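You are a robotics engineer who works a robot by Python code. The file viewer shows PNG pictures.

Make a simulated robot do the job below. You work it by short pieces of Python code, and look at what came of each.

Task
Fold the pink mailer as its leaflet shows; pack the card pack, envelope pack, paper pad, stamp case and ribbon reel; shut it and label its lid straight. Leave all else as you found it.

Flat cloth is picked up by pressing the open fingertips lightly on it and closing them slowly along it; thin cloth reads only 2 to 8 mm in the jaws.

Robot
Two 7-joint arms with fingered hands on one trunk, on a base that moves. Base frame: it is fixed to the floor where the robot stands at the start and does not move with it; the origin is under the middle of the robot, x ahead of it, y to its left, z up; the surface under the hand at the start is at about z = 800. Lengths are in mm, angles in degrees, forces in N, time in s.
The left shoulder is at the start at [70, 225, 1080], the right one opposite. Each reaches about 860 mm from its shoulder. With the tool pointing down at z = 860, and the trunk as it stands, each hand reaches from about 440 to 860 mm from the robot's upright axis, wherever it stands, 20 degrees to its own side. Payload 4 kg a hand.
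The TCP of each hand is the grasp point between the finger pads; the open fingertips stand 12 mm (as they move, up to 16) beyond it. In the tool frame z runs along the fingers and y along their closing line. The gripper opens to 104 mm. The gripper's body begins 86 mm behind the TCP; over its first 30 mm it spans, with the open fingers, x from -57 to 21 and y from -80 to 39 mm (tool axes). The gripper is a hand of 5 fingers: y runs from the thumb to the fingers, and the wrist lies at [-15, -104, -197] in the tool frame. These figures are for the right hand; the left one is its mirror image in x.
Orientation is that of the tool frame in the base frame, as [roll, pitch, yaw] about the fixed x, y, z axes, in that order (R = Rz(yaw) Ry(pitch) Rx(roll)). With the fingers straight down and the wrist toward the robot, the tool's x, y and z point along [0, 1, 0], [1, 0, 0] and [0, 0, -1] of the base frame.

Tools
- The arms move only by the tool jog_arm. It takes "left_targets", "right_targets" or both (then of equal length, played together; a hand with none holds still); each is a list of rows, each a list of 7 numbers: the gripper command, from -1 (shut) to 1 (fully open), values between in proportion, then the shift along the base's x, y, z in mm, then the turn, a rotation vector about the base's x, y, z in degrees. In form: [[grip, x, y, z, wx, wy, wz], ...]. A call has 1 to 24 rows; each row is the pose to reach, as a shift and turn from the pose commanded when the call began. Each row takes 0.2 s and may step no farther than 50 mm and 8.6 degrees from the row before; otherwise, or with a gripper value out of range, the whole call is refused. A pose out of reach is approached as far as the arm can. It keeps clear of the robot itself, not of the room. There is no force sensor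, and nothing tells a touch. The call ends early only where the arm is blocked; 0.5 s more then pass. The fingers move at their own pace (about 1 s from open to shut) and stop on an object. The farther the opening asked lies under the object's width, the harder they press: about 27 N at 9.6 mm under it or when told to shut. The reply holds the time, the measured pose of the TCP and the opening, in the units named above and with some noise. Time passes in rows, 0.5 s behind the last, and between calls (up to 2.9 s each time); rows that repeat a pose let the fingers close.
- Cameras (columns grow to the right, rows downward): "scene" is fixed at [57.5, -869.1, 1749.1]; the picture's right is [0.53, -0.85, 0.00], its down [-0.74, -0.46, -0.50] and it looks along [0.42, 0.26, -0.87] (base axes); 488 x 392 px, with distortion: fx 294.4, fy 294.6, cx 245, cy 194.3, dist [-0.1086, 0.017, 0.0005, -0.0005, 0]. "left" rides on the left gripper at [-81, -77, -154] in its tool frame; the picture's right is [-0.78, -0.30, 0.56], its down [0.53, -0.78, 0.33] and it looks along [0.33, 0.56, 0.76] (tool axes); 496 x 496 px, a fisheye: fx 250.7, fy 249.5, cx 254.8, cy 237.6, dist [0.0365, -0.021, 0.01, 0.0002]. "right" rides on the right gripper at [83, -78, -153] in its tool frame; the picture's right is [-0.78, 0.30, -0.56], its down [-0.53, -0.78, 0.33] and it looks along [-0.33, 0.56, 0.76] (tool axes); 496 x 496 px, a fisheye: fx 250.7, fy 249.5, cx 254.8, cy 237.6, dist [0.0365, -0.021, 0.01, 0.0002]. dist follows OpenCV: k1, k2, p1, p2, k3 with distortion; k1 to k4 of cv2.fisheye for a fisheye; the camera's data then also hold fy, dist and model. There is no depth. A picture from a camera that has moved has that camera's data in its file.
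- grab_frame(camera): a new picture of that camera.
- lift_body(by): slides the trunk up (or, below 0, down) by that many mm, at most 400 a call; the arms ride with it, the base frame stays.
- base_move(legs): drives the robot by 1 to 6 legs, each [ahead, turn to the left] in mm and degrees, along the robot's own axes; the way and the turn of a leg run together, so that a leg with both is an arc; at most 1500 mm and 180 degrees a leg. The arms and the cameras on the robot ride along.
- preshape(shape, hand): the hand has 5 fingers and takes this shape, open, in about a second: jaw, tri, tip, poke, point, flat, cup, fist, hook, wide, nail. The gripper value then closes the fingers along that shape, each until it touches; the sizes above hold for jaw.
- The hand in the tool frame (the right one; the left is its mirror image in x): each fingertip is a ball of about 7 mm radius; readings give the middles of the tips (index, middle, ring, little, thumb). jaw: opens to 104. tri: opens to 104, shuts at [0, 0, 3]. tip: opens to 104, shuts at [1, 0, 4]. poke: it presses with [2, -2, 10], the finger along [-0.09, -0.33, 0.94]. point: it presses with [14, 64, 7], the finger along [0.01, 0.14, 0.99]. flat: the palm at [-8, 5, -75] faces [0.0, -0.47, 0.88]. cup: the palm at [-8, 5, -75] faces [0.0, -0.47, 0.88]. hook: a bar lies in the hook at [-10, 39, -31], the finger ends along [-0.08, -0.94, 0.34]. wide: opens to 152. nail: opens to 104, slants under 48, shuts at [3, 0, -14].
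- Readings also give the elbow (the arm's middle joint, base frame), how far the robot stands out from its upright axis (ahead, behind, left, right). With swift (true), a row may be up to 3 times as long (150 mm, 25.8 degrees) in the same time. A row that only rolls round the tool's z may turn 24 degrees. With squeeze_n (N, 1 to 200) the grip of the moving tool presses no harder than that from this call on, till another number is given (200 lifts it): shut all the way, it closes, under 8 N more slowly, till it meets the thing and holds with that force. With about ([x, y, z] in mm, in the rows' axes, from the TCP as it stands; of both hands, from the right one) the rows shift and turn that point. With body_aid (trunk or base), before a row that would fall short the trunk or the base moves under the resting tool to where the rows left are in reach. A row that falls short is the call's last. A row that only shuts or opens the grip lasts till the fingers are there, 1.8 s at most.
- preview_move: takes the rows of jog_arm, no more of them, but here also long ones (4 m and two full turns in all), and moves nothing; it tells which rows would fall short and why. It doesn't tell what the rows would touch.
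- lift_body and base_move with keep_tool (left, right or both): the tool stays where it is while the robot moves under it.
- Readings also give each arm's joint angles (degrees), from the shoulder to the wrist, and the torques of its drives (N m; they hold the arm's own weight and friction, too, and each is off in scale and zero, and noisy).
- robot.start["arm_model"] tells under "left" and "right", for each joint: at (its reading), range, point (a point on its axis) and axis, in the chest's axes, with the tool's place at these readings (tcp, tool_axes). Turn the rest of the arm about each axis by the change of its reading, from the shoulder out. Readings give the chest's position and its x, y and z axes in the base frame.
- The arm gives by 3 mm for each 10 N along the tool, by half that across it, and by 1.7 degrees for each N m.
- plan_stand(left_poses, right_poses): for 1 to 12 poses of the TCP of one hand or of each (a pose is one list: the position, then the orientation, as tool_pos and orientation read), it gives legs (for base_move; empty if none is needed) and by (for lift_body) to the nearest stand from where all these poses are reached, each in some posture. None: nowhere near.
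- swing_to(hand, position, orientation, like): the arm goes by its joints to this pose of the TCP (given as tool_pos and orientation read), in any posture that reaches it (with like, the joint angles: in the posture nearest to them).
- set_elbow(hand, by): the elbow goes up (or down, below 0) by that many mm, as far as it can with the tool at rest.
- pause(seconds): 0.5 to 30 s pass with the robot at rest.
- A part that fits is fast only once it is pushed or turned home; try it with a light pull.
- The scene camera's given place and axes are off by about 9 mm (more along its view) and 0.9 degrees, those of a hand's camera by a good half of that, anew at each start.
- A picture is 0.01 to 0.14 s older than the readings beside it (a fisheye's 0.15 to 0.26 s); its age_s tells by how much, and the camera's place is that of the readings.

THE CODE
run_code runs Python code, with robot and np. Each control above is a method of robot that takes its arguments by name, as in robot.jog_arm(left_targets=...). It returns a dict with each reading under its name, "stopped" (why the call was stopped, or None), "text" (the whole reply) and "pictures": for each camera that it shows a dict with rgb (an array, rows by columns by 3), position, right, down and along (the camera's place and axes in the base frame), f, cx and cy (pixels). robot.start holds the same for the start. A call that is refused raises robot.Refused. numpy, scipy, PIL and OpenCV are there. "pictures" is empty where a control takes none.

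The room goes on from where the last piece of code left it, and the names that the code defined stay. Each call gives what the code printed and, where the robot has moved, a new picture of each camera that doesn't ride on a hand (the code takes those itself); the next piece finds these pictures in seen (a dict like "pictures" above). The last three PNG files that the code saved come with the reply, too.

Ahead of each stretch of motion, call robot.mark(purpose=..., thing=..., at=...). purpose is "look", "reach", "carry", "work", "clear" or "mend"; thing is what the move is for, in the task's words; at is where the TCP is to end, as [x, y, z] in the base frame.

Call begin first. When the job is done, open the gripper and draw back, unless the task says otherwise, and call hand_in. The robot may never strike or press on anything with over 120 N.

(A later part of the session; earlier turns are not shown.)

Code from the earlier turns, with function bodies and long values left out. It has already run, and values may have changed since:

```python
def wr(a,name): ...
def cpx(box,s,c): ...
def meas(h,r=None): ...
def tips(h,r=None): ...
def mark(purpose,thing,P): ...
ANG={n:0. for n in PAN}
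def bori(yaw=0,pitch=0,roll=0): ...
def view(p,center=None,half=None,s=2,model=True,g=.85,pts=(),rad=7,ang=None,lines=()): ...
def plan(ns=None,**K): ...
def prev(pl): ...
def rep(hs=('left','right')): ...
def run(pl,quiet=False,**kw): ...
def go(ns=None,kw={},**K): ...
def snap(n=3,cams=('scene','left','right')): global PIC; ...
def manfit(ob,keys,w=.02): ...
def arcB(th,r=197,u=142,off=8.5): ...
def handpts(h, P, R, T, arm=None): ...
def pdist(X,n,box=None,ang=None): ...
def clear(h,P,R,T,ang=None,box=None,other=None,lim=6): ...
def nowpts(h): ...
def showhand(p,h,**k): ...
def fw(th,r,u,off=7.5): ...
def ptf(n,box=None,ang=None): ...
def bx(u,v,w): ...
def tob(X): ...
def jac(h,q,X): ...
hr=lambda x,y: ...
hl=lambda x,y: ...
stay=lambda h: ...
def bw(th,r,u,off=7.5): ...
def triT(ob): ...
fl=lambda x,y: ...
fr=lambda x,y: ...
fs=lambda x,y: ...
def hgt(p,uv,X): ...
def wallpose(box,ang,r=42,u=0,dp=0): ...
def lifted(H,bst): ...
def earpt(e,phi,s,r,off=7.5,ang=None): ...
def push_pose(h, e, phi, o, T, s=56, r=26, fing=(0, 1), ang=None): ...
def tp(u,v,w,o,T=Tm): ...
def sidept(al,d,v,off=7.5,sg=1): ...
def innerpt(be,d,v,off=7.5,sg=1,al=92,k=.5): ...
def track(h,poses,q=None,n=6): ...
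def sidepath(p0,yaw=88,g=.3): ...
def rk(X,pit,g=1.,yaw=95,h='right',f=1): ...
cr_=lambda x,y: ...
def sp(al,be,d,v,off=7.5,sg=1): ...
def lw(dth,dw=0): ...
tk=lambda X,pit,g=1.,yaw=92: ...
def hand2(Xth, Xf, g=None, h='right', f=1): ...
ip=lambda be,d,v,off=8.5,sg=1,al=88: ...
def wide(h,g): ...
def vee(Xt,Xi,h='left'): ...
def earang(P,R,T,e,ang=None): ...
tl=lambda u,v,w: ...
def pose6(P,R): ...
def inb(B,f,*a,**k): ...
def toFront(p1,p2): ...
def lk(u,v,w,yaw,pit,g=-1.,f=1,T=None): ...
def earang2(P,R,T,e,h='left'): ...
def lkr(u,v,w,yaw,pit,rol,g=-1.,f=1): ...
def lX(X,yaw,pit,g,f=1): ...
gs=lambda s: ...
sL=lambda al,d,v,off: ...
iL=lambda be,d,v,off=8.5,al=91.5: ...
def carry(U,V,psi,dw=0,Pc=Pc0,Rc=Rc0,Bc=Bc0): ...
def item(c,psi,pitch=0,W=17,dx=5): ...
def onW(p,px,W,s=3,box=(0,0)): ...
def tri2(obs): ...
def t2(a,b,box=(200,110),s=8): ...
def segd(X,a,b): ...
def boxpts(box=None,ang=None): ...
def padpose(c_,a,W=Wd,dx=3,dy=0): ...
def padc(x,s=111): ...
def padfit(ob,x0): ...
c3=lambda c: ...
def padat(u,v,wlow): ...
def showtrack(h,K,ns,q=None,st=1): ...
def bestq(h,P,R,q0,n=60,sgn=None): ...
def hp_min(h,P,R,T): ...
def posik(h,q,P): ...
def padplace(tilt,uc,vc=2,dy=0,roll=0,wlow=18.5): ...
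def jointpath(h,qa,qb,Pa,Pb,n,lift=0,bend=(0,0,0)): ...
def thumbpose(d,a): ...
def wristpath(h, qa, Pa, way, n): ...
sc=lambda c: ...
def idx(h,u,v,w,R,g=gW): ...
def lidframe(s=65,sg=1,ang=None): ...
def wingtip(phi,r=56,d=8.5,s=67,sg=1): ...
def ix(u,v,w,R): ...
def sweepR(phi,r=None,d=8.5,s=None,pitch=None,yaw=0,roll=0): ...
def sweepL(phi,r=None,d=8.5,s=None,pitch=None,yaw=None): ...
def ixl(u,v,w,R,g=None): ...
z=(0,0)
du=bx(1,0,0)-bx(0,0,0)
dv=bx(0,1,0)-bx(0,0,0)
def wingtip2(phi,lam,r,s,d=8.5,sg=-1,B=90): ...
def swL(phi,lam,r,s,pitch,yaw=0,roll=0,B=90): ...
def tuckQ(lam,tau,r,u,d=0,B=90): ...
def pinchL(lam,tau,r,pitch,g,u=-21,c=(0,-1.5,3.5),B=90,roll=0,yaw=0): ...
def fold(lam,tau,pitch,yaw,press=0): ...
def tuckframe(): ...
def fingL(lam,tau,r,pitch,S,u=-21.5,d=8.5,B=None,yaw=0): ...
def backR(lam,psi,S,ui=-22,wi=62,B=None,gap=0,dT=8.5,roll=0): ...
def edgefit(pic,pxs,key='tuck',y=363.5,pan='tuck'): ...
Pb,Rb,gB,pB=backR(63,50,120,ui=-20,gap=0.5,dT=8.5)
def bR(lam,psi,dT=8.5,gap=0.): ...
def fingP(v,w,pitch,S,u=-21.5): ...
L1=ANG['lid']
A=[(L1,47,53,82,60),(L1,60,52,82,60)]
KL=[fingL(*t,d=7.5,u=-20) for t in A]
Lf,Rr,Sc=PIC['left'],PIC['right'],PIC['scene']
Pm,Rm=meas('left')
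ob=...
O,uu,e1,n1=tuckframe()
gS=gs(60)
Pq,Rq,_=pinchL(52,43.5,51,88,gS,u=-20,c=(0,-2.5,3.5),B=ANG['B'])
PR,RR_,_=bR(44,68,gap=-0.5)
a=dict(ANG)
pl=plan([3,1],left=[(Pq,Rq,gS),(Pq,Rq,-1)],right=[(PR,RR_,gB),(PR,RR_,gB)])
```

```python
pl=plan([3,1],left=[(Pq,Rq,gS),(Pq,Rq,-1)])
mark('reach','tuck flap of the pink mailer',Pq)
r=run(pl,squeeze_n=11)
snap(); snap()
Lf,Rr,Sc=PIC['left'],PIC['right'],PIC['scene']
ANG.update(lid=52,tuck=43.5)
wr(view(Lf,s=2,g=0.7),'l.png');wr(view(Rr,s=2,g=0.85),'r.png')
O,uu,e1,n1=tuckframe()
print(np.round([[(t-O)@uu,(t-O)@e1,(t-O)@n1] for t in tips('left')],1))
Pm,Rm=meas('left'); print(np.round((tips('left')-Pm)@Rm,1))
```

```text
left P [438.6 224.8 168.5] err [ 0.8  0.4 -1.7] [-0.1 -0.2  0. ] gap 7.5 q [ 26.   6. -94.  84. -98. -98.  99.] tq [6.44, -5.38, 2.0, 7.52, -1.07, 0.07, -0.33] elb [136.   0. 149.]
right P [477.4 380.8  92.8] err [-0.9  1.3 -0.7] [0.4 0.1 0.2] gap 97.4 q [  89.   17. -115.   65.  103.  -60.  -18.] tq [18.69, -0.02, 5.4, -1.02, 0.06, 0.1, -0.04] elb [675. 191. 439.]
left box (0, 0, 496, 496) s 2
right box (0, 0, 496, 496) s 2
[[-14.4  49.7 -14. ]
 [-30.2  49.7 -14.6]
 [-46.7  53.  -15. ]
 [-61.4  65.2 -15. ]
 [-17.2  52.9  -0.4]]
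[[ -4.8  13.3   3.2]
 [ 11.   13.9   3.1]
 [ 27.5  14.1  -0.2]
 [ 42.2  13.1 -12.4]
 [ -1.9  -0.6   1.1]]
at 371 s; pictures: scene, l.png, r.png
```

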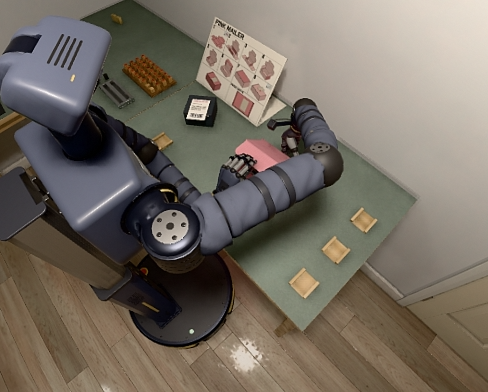

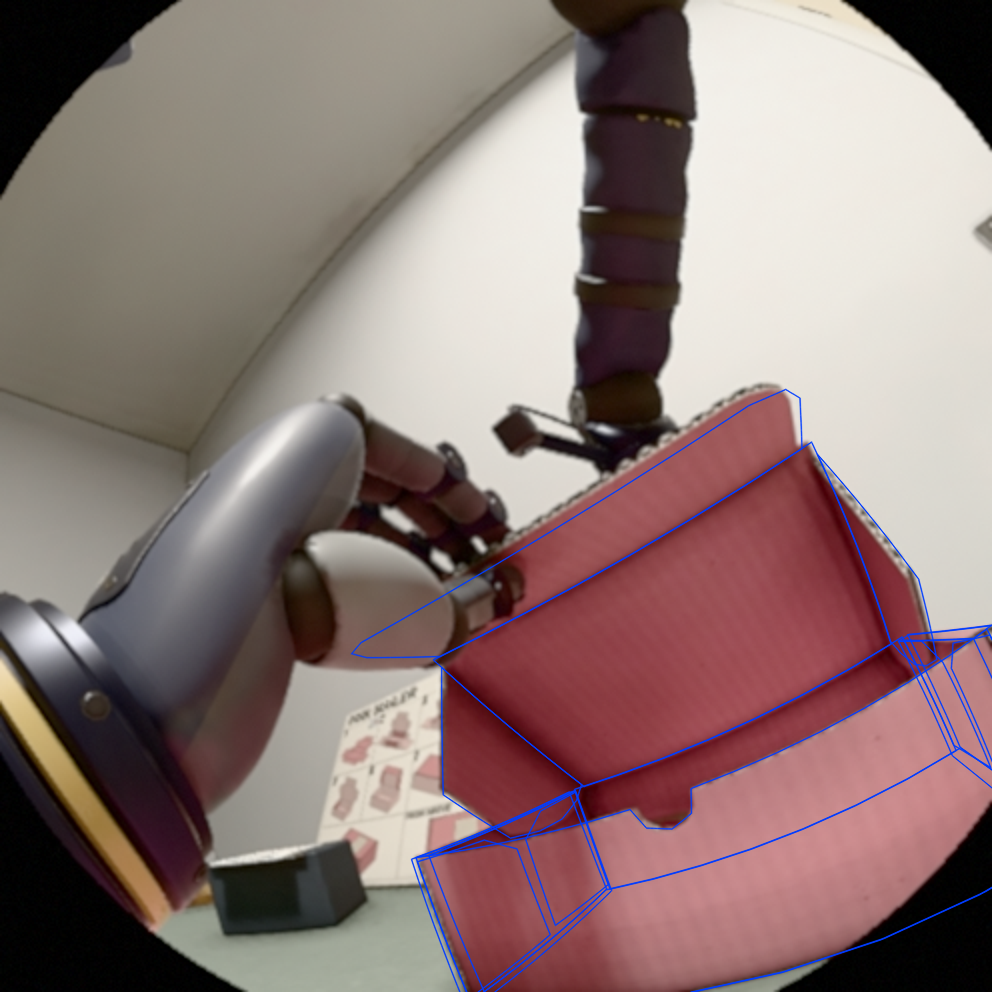

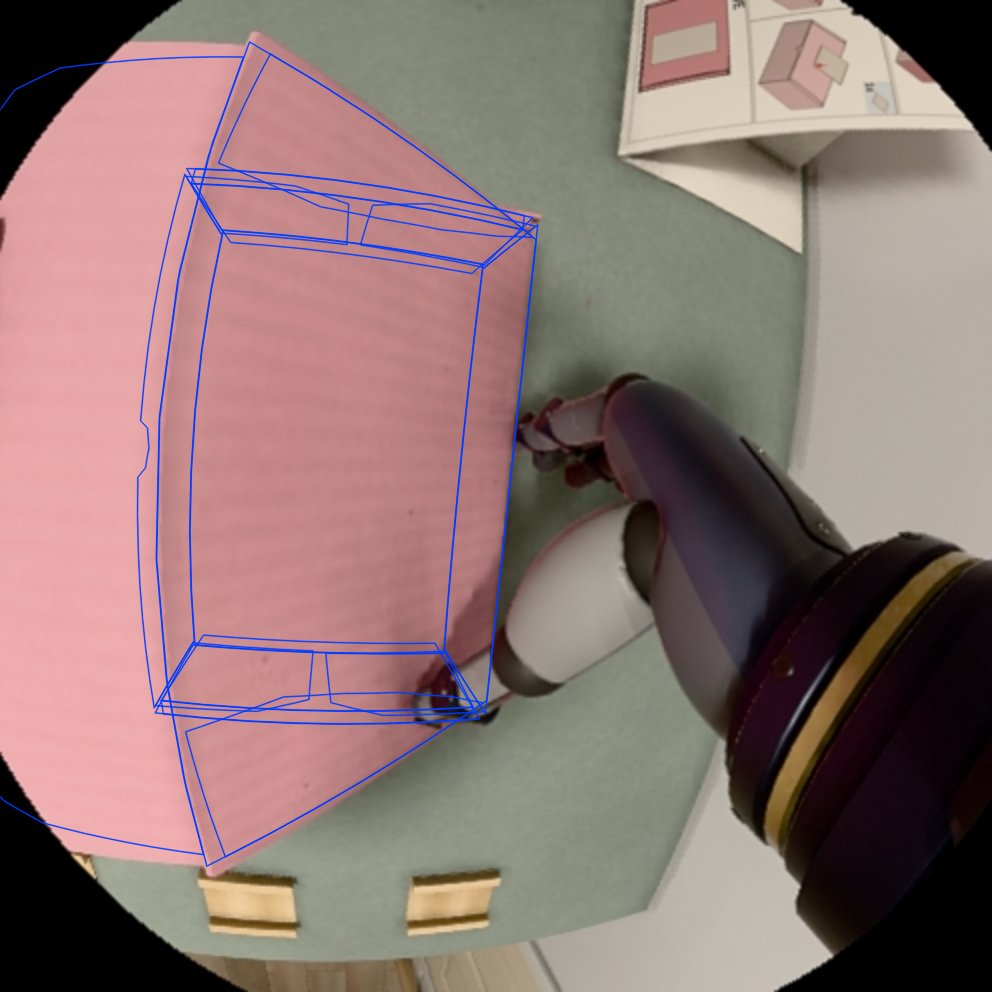

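```python
ANG.update(lid=50.6,tuck=41.5)
Pm,Rm=meas('left'); Pc,Rc,_=stay('left'); Tp=(tips('left')-Pm)@Rm
cT=(Tp[[0,1]].mean(0)+Tp[4])/2; cT[0]=0
Qn=Pm+Rm@cT; O,uu,e1,n1=tuckframe(); r0,d0,u0=(Qn-O)@e1,-(Qn-O)@n1,(Qn-O)@uu; print(r0,d0,u0,cT)
B0=ANG['B']
def fold(lam,tau,pitch):
    Q,a=tuckQ(lam,tau,r0,u0,d0,B=B0); R=bori(0,pitch)
    return Q-R@cT-(Pm-Pc)*0.5,R,-1
Fs=[(47.5,54,88),(45.5,68,88),(45,82,86),(45,97,84)]
KL=[fold(*f) for f in Fs]
PR,RR_,_=bR(44,68,gap=-0.5); PR=PR+2*du
ns=[2,2,2,2]
pl=plan(ns,left=KL,right=[(PR,RR_,gB)]*4)
print(prev(pl)['text'][:60])
for f,(P,R,g) in zip(Fs,KL):
    a=dict(ANG); a.update(lid=f[0],tuck=f[1]); print(np.round(tob(P)),clear('left',P,R,Tp,ang=a,other=handpts('right',PR,RR_,wide('right',gB)),lim=25))
```

```text
53.97162576593637 1.614102969599872 -19.1547932937918 [0.  6.5 2.1]
8 rows: every row is in reach
left fingertips at the last pose, as now bent (base frame): [[566.0, -610.0, 949.0], [570.0, -595.0, 949.0], [570.0, -577.0, 950.0], [560.0, -561.0, 951.0], [563.0, -606.0, 937.0]]
right fingertips at the last pose, as now bent (base frame): [[704.0, -633.0, 863.0], [718.0, -643.0, 862.0], [733.0, -651.0, 865.0], [750.0, -653.0, 884.0], [651.0, -725.0, 920.0]]
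every row is in reach
left fingertips at the last pose, as n
[-20. -80. 166.] {'tuck:f0': 1.2, 'tuck:th': -3.5, 'tuck:f3': 4.0, 'tuck:f2': 2.6, 'tuck:f1': 1.8, 'table:wrist': 23.1, 'hands': (88, 'f0')}
[-20. -74. 159.] {'tuck:f0': 0.6, 'tuck:th': -6.0, 'tuck:f3': 6.5, 'tuck:f2': 2.6, 'tuck:f1': 1.2, 'table:wrist': 15.6, 'hands': (90, 'f0')}
[-20. -68. 148.] {'tuck:f0': -0.7, 'tuck:th': -7.8, 'tuck:f3': 8.9, 'tuck:f2': 2.1, 'tuck:f1': -0.1, 'table:wrist': 12.2, 'hands': (92, 'f0')}
[-20. -59. 138.] {'tuck:f0': -2.5, 'tuck:th': -6.9, 'tuck:f3': 10.3, 'tuck:f2': 0.8, 'tuck:f1': -2.0, 'table:wrist': 8.7, 'hands': (92, 'f1')}
at 373 s; pictures: scene
```

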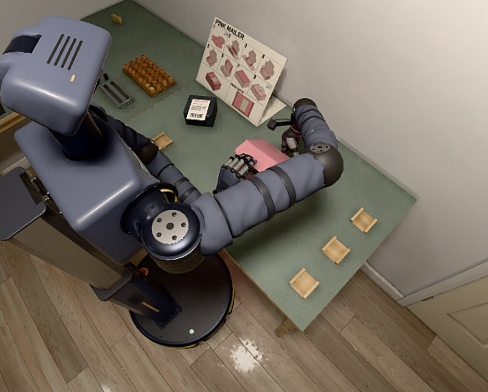

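```python
Fs=[(47.5,54,88),(45.5,68,87.5),(45,82,85.5),(45,97,82.5)]
KL=[fold(*f) for f in Fs]
pl=plan(ns,left=KL,right=[(PR,RR_,gB)]*4)
mark('work','tuck flap of the pink mailer',KL[-1][0])
r=run(pl)
snap(); snap()
Lf,Rr,Sc=PIC['left'],PIC['right'],PIC['scene']
ANG.update(lid=45,tuck=93)
wr(view(Lf,s=2,g=0.7),'l.png');wr(view(Rr,s=2,g=0.85),'r.png');wr(view(Sc,center=bx(0,0,110),half=70,s=7),'s.png')
O,uu,e1,n1=tuckframe()
print(np.round([[(t-O)@uu,(t-O)@e1,(t-O)@n1] for t in tips('left')],1))
Pm,Rm=meas('left'); print(np.round((tips('left')-Pm)@Rm,1)); print(np.round([tob(t) for t in tips('right')],1))
```

```text
left P [438.8 244.  141.3] err [ 2.5 -7.4  3.7] [1.5 0.1 0.3] gap 8.3 q [ 26.   5. -92.  80. -94. -96. 103.] tq [5.67, -2.7, 3.98, 3.31, 2.39, 0.77, -0.26] elb [145.  -4. 153.]
right P [478.4 386.8  94.5] err [-1.5  2.7  2.7] [ 0.7  0.2 -0.7] gap 97.4 q [  89.   18. -115.   65.  104.  -58.  -26.] tq [16.17, 0.3, 4.39, 1.0, 1.12, -1.85, -0.19] elb [679. 192. 438.]
left box (0, 0, 496, 496) s 2
right box (0, 0, 496, 496) s 2
scene box (202, 91, 342, 231) s 7
[[-13.8  49.7 -10.6]
 [-28.4  47.4 -12. ]
 [-45.6  51.2 -12.1]
 [-60.4  60.9 -20.9]
 [-17.9  65.7   1.9]]
[[ -3.9  14.    3.2]
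 [ 10.7  16.7   3.6]
 [ 28.   13.8   1.2]
 [ 42.8  11.7 -11.6]
 [  0.3  -6.3   2.9]]
[[-18.   90.9  65.2]
 [-12.5 103.2  65. ]
 [ -6.1 119.7  67.3]
 [ -7.7 136.1  85.5]
 [ 81.1  53.2 120.8]]
at 376 s; pictures: scene, l.png, r.png, s.png
```

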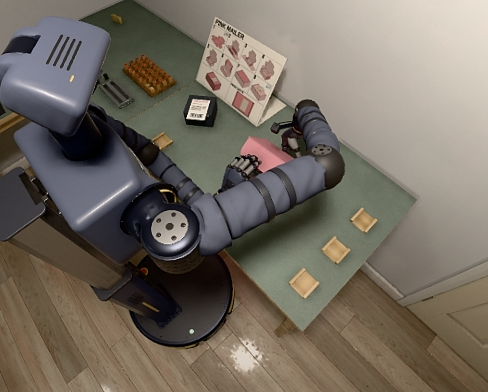

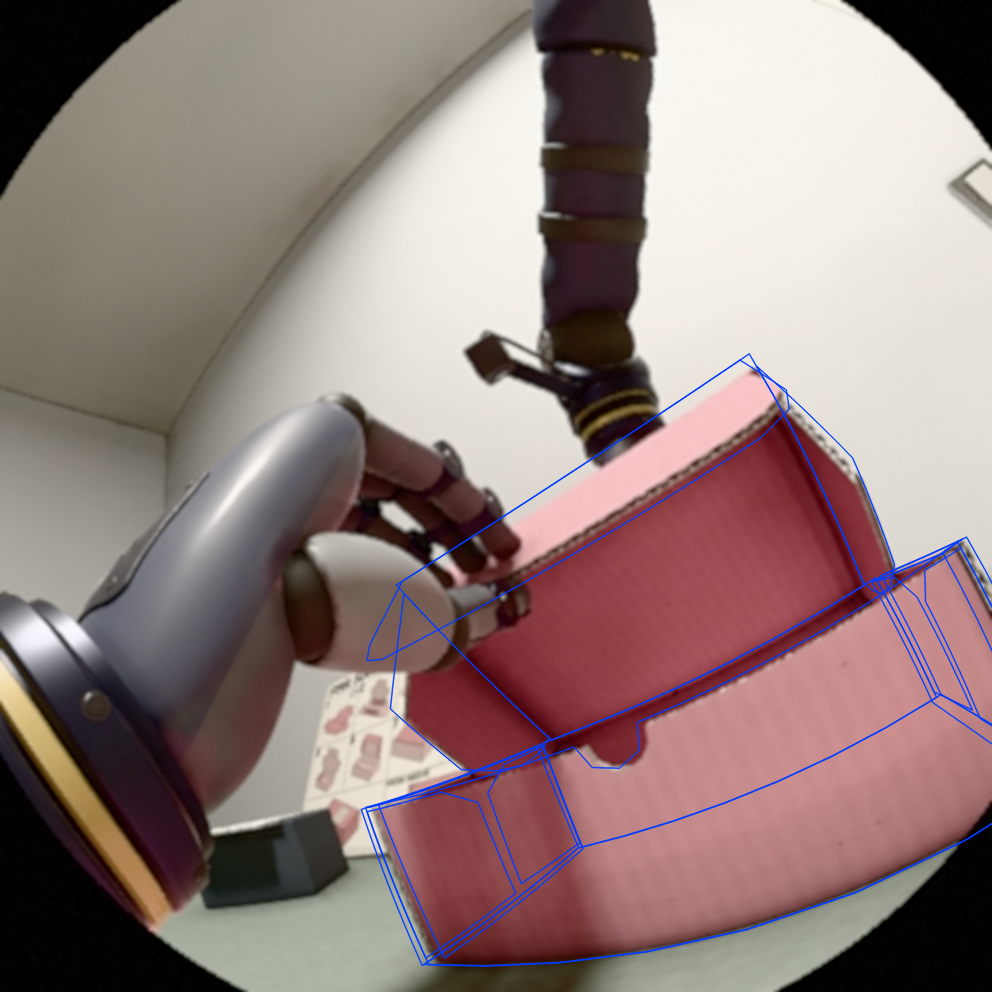

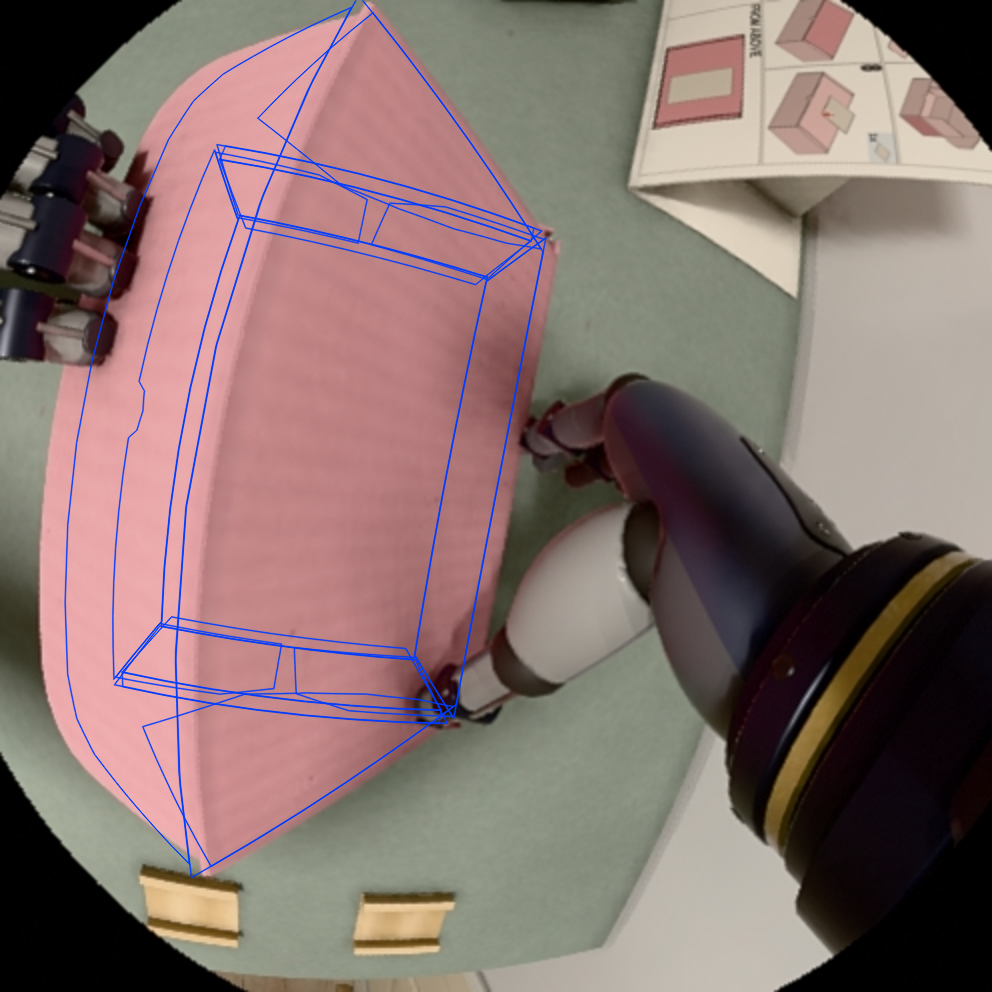

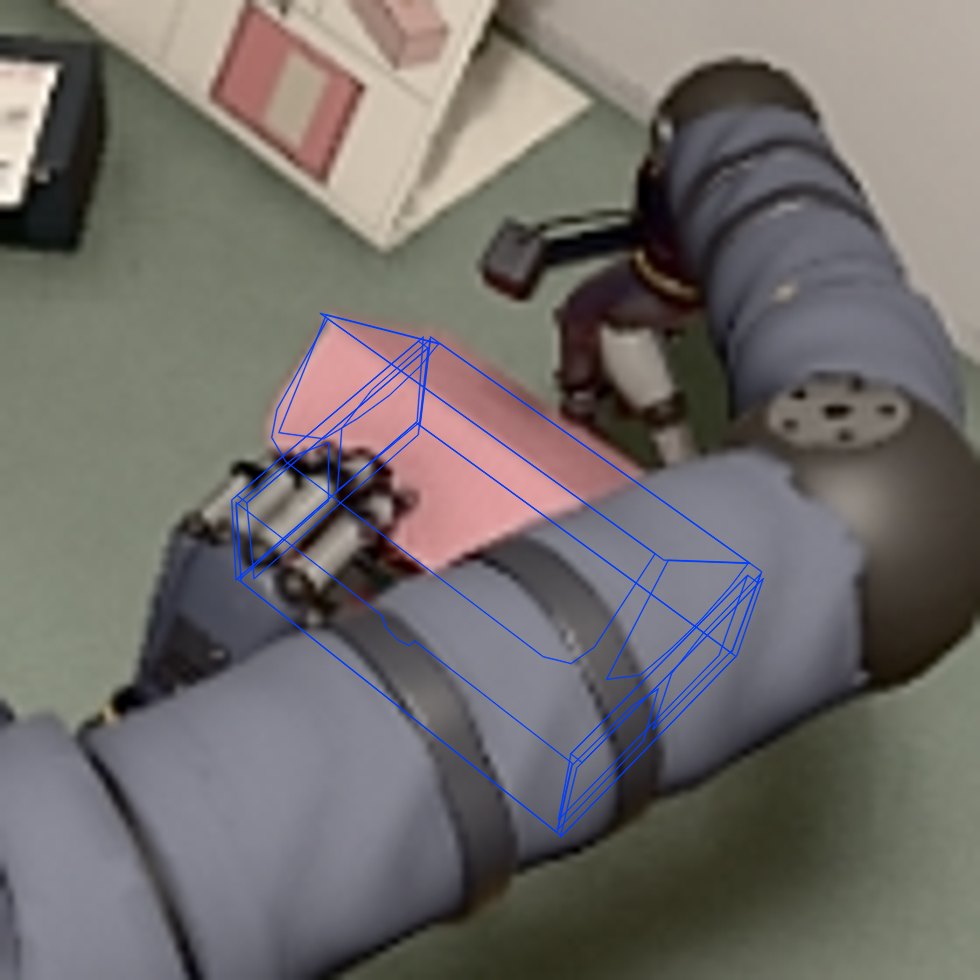

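```python
ANG.update(tuck=84)
ob=[(Lf,'lid',[105,293.5,0],cpx(z,2,(755,368))),(Rr,'lid',[-105.5,294,0],cpx(z,2,(370,2))),(Rr,'lid',[105.5,294,0],cpx(z,2,(205,877))),(Rr,'B',[-112.5,149,0],cpx(z,2,(557,243))),
    (Lf,'F',[112.5,-149,0],cpx(z,2,(960,545))),(Lf,'F',[-112.5,-149,0],cpx(z,2,(376,812))),(Lf,'F',[11,-149,0],cpx(z,2,(648,719))),(Lf,'F',[-112.5,-74,0],cpx(z,2,(434,962))),(Lf,'tuck',[94,357.5,0],cpx(z,2,(778,400))),(Sc,'tuck',[-94,357.5,0],cpx((202,91),7,(266,420))),(Sc,'lid',[-105,293.5,0],cpx((202,91),7,(328,318))),
    (Rr,'tuck',[94,357.5,0],cpx(z,2,(58,733))),(Rr,'tuck',[-94,357.5,0],cpx(z,2,(192,73)))]
manfit(ob,['U','V','psi','B','lid','tuck'])
wr(view(Lf,s=2,g=0.7),'l2.png');wr(view(Rr,s=2,g=0.85),'r.png')
O,uu,e1,n1=tuckframe()
print(np.round([[(t-O)@uu,(t-O)@e1,(t-O)@n1] for t in tips('left')],1)); print(np.round(tob(O),1),np.round(tob(O+70*e1),1)); print(np.round([tob(t) for t in tips('left')],1)); print(np.round([tob(t) for t in tips('right')],1))
```

```text
{'U': 451.8, 'V': 315.9, 'psi': 3.8, 'B': 85.6, 'lid': 47.6, 'tuck': 82.8} [-1.3 -3.8  2.7 -0.1  1.6  0.2  0.2 -0.1 -3.5 -0.9 -1.8 -3.6 -3.4  0.2  0.5 -1.  -2.  -4.3  0.6  1.7 -0.2 -1.2  2.1 -4.1 -4.5  8.4]
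left box (0, 0, 496, 496) s 2
right box (0, 0, 496, 496) s 2
[[-13.8  53.5  -6.4]
 [-28.4  51.5  -8.2]
 [-45.7  55.3  -7.7]
 [-60.4  66.3 -14.8]
 [-18.   67.3   8.5]]
[ -0.  -19.2 181.1] [ -0.  -75.8 140. ]
[[-13.8 -66.2 154.9]
 [-28.4 -65.6 157.5]
 [-45.7 -68.4 154.9]
 [-60.4 -81.5 154.1]
 [-18.  -68.6 134.7]]
[[-18.3  86.9  65.2]
 [-12.9  99.2  65. ]
 [ -6.5 115.7  67.3]
 [ -8.2 132.1  85.5]
 [ 80.8  49.4 120.8]]
at 376 s; pictures: l2.png, r.png
```

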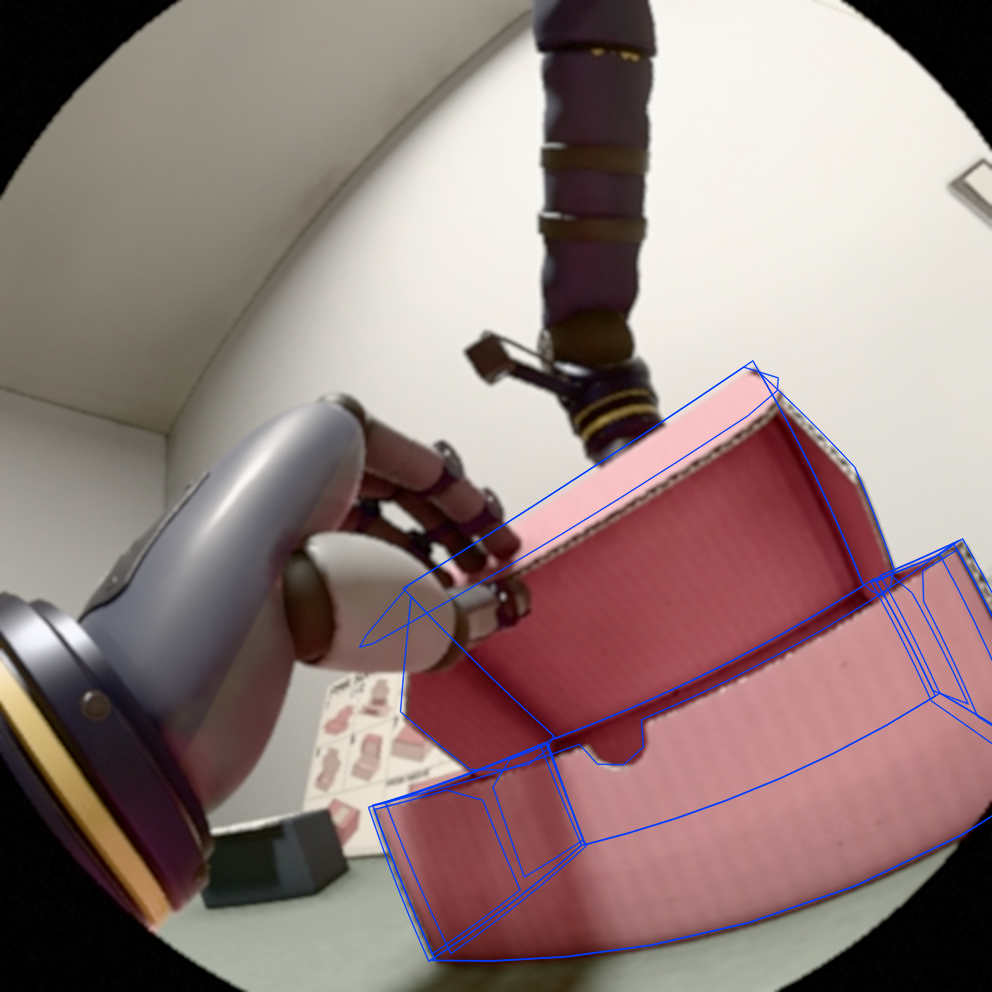

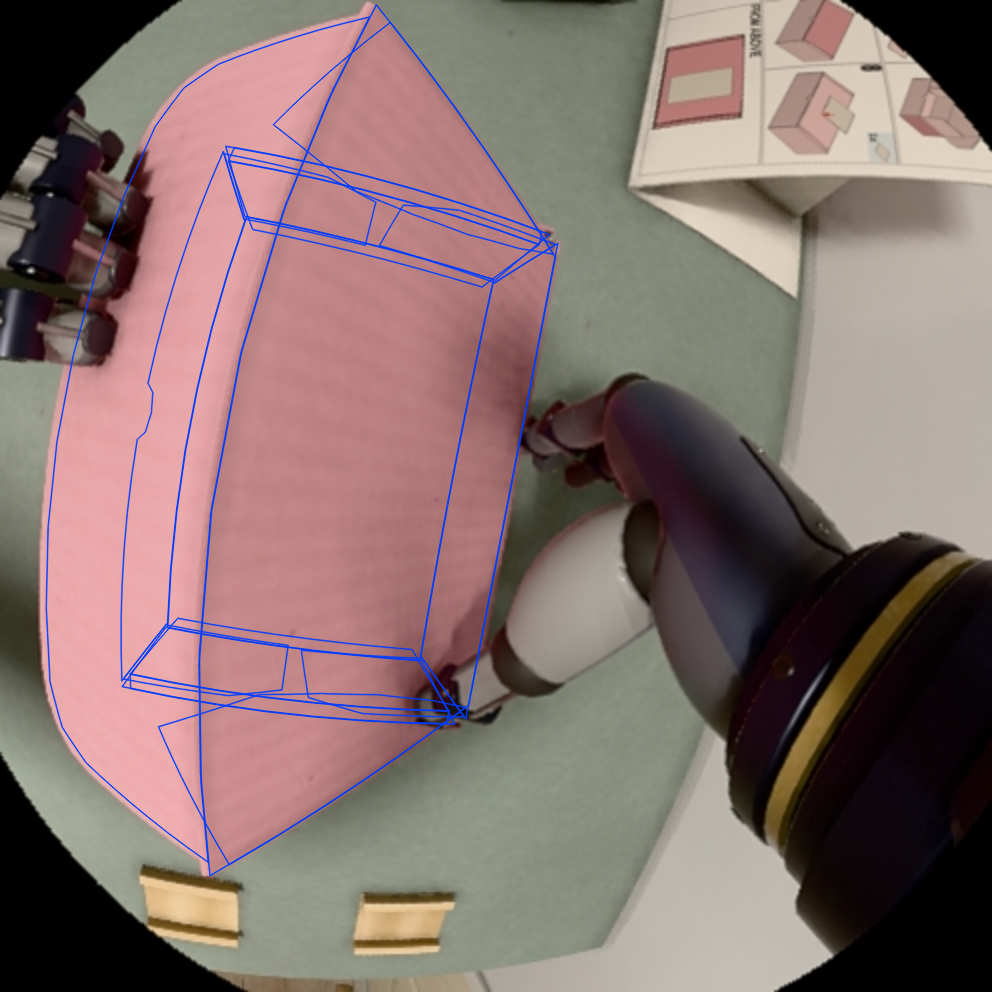

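```python
ANG.update(lid=48,tuck=85)
Pc,Rc,_=stay('left')
R=bori(0,80); Pn=Pc+Rc@cT-R@cT+4.5*dv-np.array([0,0,2.5])
a=dict(ANG); a.update(tuck=100); print(np.round(tob(Pn)),clear('left',Pn,R,Tp,ang=a,lim=20))
mark('work','tuck flap of the pink mailer',Pn)
r=go([3],kw=dict(squeeze_n=4),left=[(Pn,R,-1)])
snap(n=2)
Lf,Rr,Sc=PIC['left'],PIC['right'],PIC['scene']
ANG.update(tuck=99)
wr(view(Lf,s=2,g=0.7),'l.png');wr(view(Rr,s=2,g=0.85),'r.png')
O,uu,e1,n1=tuckframe()
print(np.round([[(t-O)@uu,(t-O)@e1,(t-O)@n1] for t in tips('left')],1))
Pm,Rm=meas('left'); print(np.round((tips('left')-Pm)@Rm,1)); print(np.round([tob(t) for t in tips('right')],1))
```

```text
[-20. -59. 135.] {'tuck:f0': -0.0, 'tuck:th': -4.3, 'tuck:f3': 13.9, 'tuck:f2': 3.4, 'tuck:f1': 0.3}
left P [439.  251.6 136.6] err [ 2.9 -4.1  1.4] [1.3 0.1 0. ] gap 7.5 q [ 26.   5. -91.  81. -92. -94. 103.] tq [6.9, -3.88, 3.31, 5.17, 1.11, 0.77, -0.28] elb [140.   3. 154.]
right P [480.9 386.9  95.5] err [1.  2.8 3.7] [ 0.5 -0.3 -0.4] gap 99.5 q [  89.   18. -115.   65.  104.  -58.  -27.] tq [15.98, -2.05, 4.87, 1.18, 1.43, -0.64, -0.02] elb [679. 192. 438.]
left box (0, 0, 496, 496) s 2
right box (0, 0, 496, 496) s 2
[[-11.5  45.7 -13.1]
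 [-29.2  42.5 -13.4]
 [-44.3  50.2 -13.5]
 [-59.7  56.5 -23.7]
 [-17.2  67.   -0.2]]
[[ -5.5  16.1   2.9]
 [ 12.2  19.    4.2]
 [ 27.3  12.3   0.4]
 [ 42.8  11.7 -11.6]
 [  0.2  -8.8   4. ]]
[[-16.5  86.8  66.2]
 [ -7.9  98.3  65. ]
 [ -4.  115.3  67.9]
 [ -5.8 131.8  86. ]
 [ 81.8  52.8 119.7]]
at 377 s; pictures: scene, l.png, r.png
```

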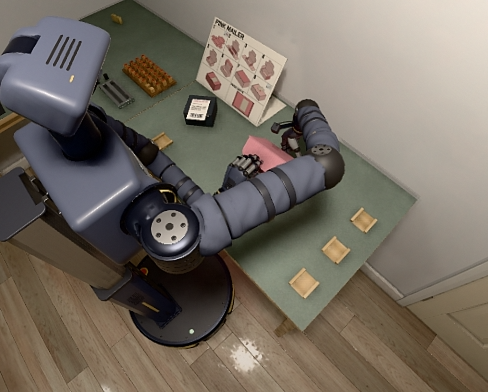

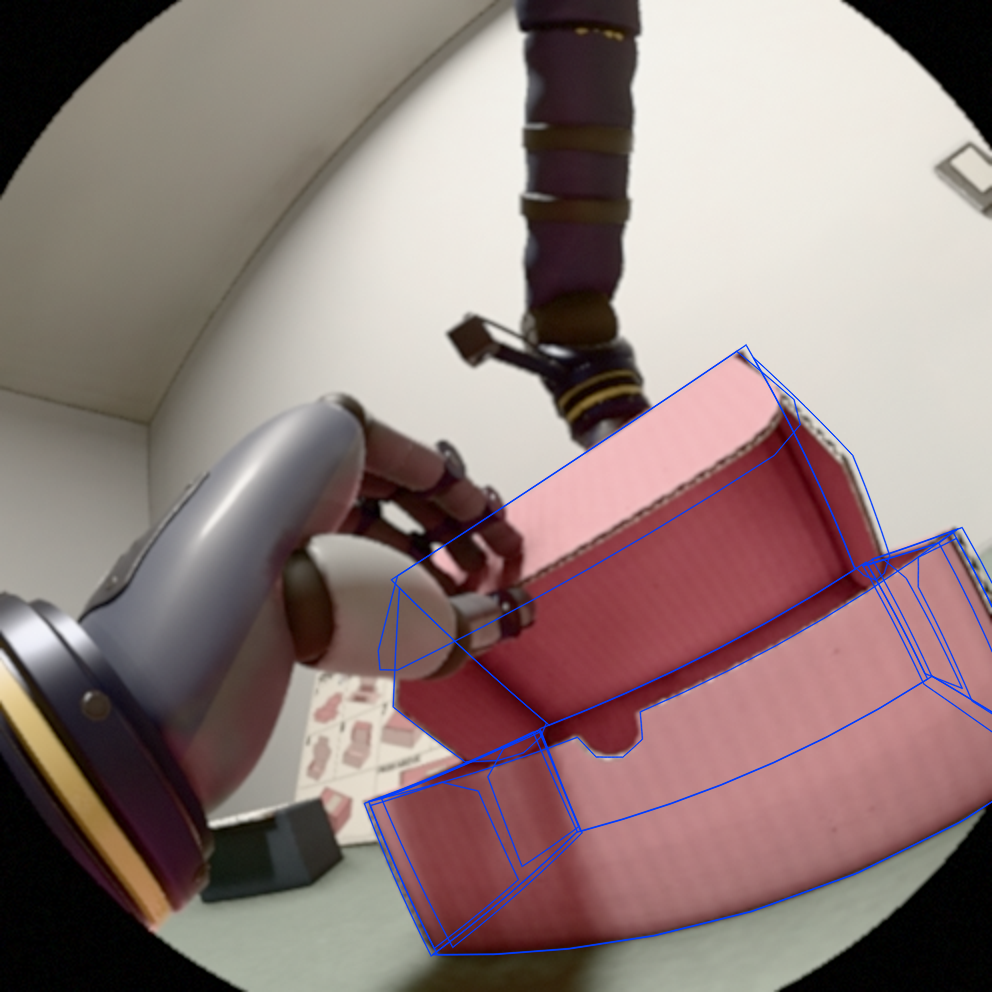

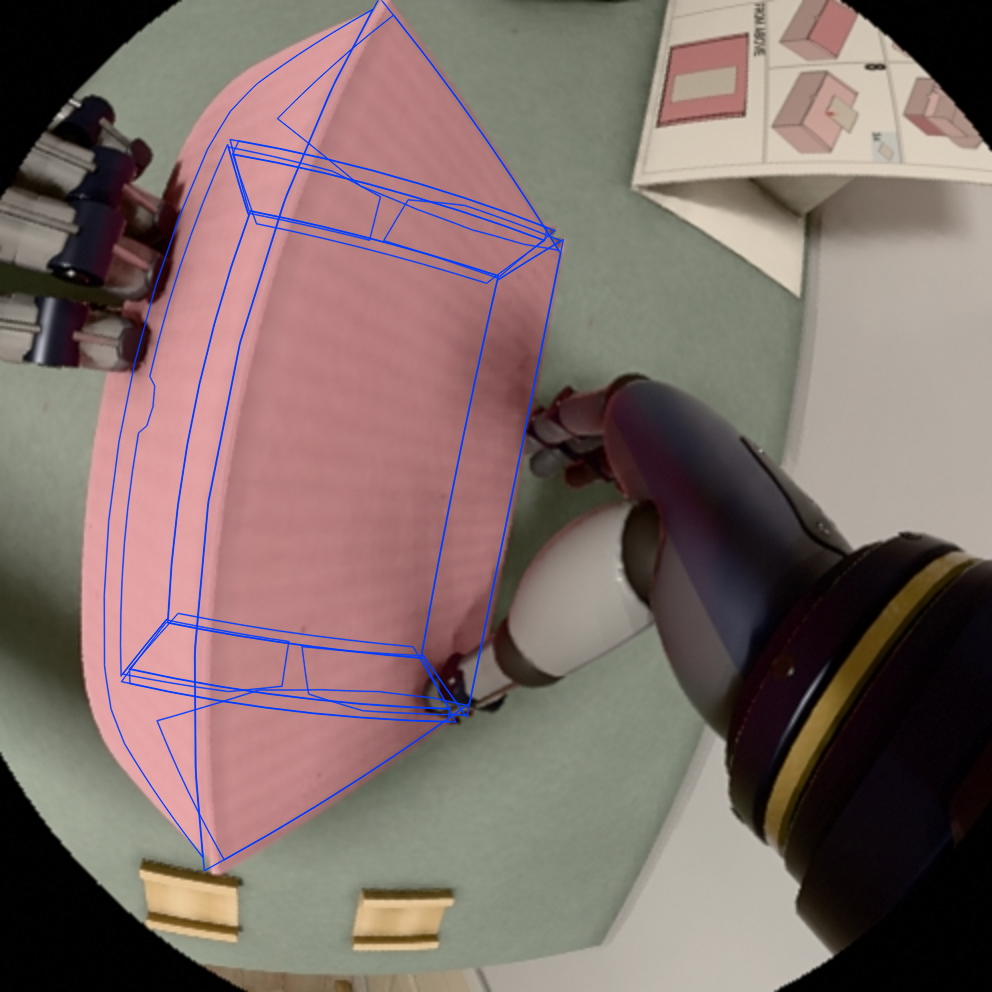

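```python
import inspect
snap(3)
Lf,Rr,Sc=PIC['left'],PIC['right'],PIC['scene']
ANG['tuck']=94
wr(view(Lf,s=2,model=False),'l.png'); wr(view(Rr,s=2,model=False),'r.png'); wr(view(Sc,s=2,model=False),'s.png')
rep()
```

```text
left box (0, 0, 496, 496) s 2
right box (0, 0, 496, 496) s 2
scene box (0, 0, 488, 392) s 2
left P [439.  251.6 136.6] err [ 2.9 -4.1  1.4] [1.3 0.1 0. ] gap 7.5 q [ 26.   5. -91.  81. -92. -94. 103.] tq [6.9, -3.88, 3.31, 5.17, 1.11, 0.77, -0.28] elb [140.   3. 154.]
right P [480.9 386.9  95.5] err [1.  2.8 3.7] [ 0.5 -0.3 -0.4] gap 99.5 q [  89.   18. -115.   65.  104.  -58.  -27.] tq [15.98, -2.05, 4.87, 1.18, 1.43, -0.64, -0.02] elb [679. 192. 438.]
at 377 s; pictures: l.png, r.png, s.png
```

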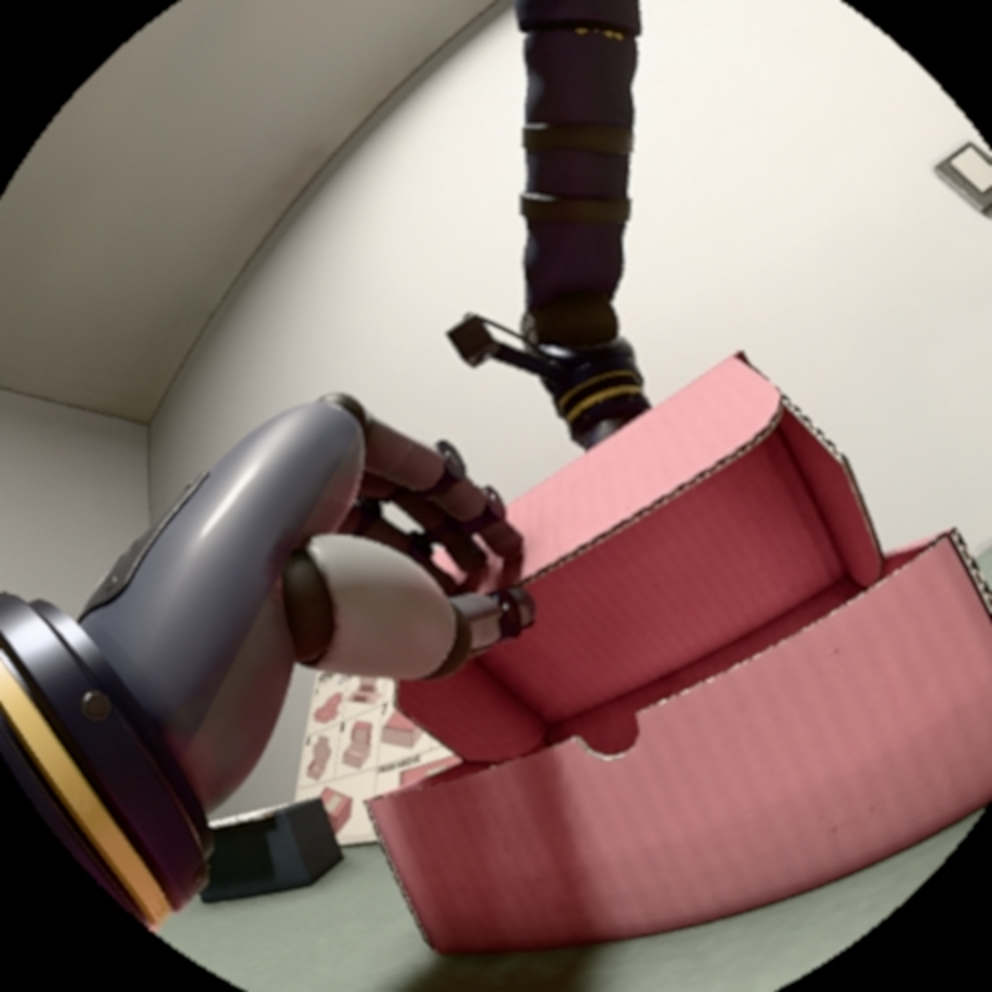

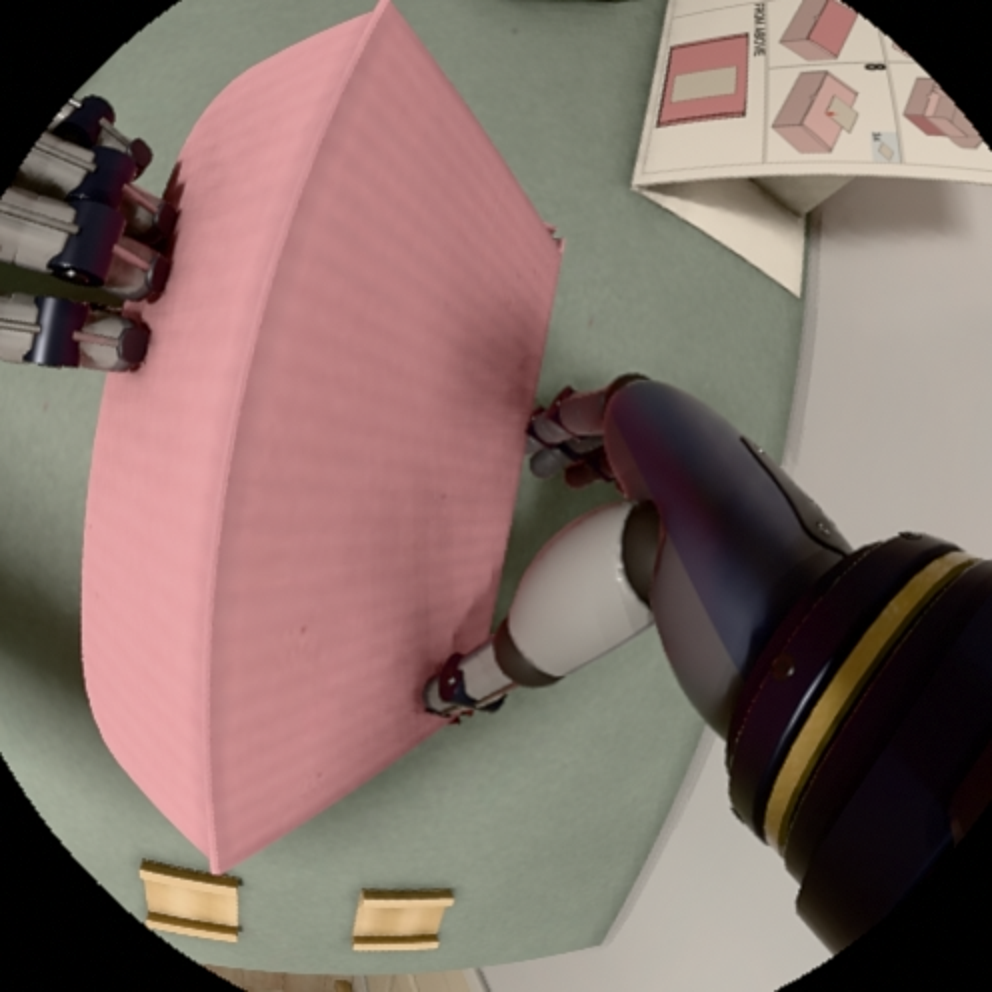

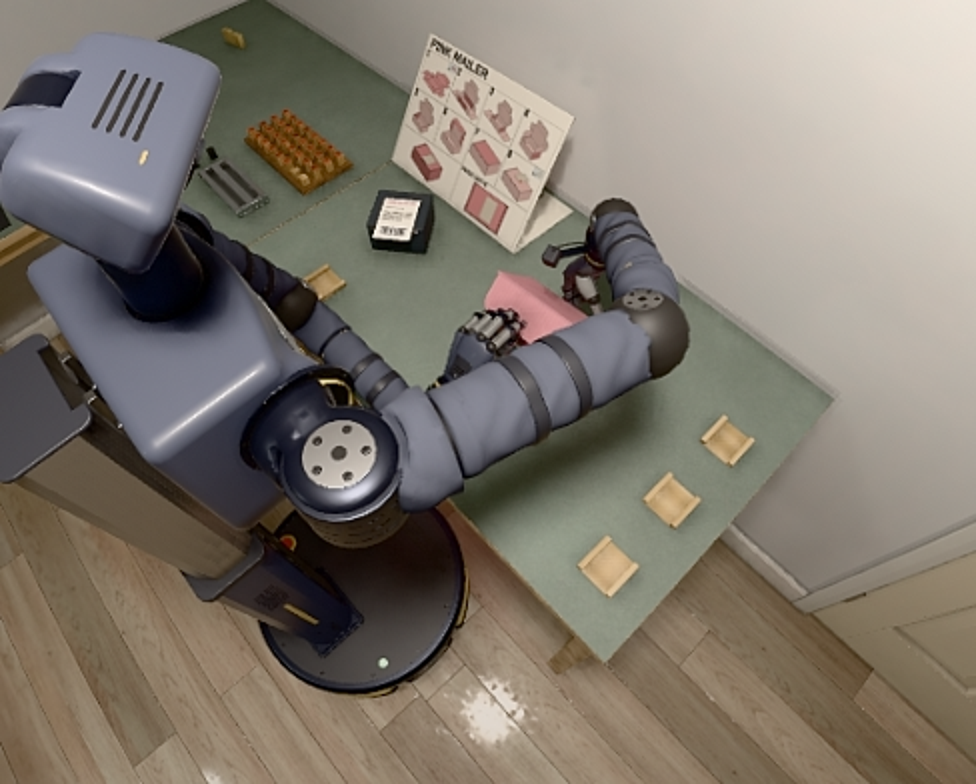

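```python
TL=tips('left'); TR=tips('right')
print('L tips box',tob(TL).round(1)); print('R tips box',tob(TR).round(1))
wr(view(Lf,s=2,model=True,pts=TL),'l.png'); wr(view(Rr,s=2,model=True,pts=list(TL)+list(TR)),'r.png')
O,uu,e1,n1=tuckframe()
print('hinge',tob(O).round(1),'tip',tob(O+70*e1).round(1))
print('tips in tuck frame',np.c_[(TL-O)@uu,(TL-O)@e1,(TL-O)@n1].round(1))
```

```text
L tips box [[-11.5 -58.1 152.1]
 [-29.2 -56.4 154.7]
 [-44.3 -61.1 148.7]
 [-59.7 -73.1 149.9]
 [-17.2 -60.8 127.3]]
R tips box [[-16.5  86.8  66.2]
 [ -7.9  98.3  65. ]
 [ -4.  115.3  67.9]
 [ -5.8 131.8  86. ]
 [ 81.8  52.8 119.7]]
left box (0, 0, 496, 496) s 2
right box (0, 0, 496, 496) s 2
hinge [ -0.  -19.9 180.4] tip [  0.  -67.1 128.7]
tips in tuck frame [[-11.5  46.7  -9.1]
 [-29.2  43.5  -9.6]
 [-44.3  51.2  -9.1]
 [-59.7  58.4 -18.7]
 [-17.2  66.8   5.6]]
at 377 s; pictures: l.png, r.png
```

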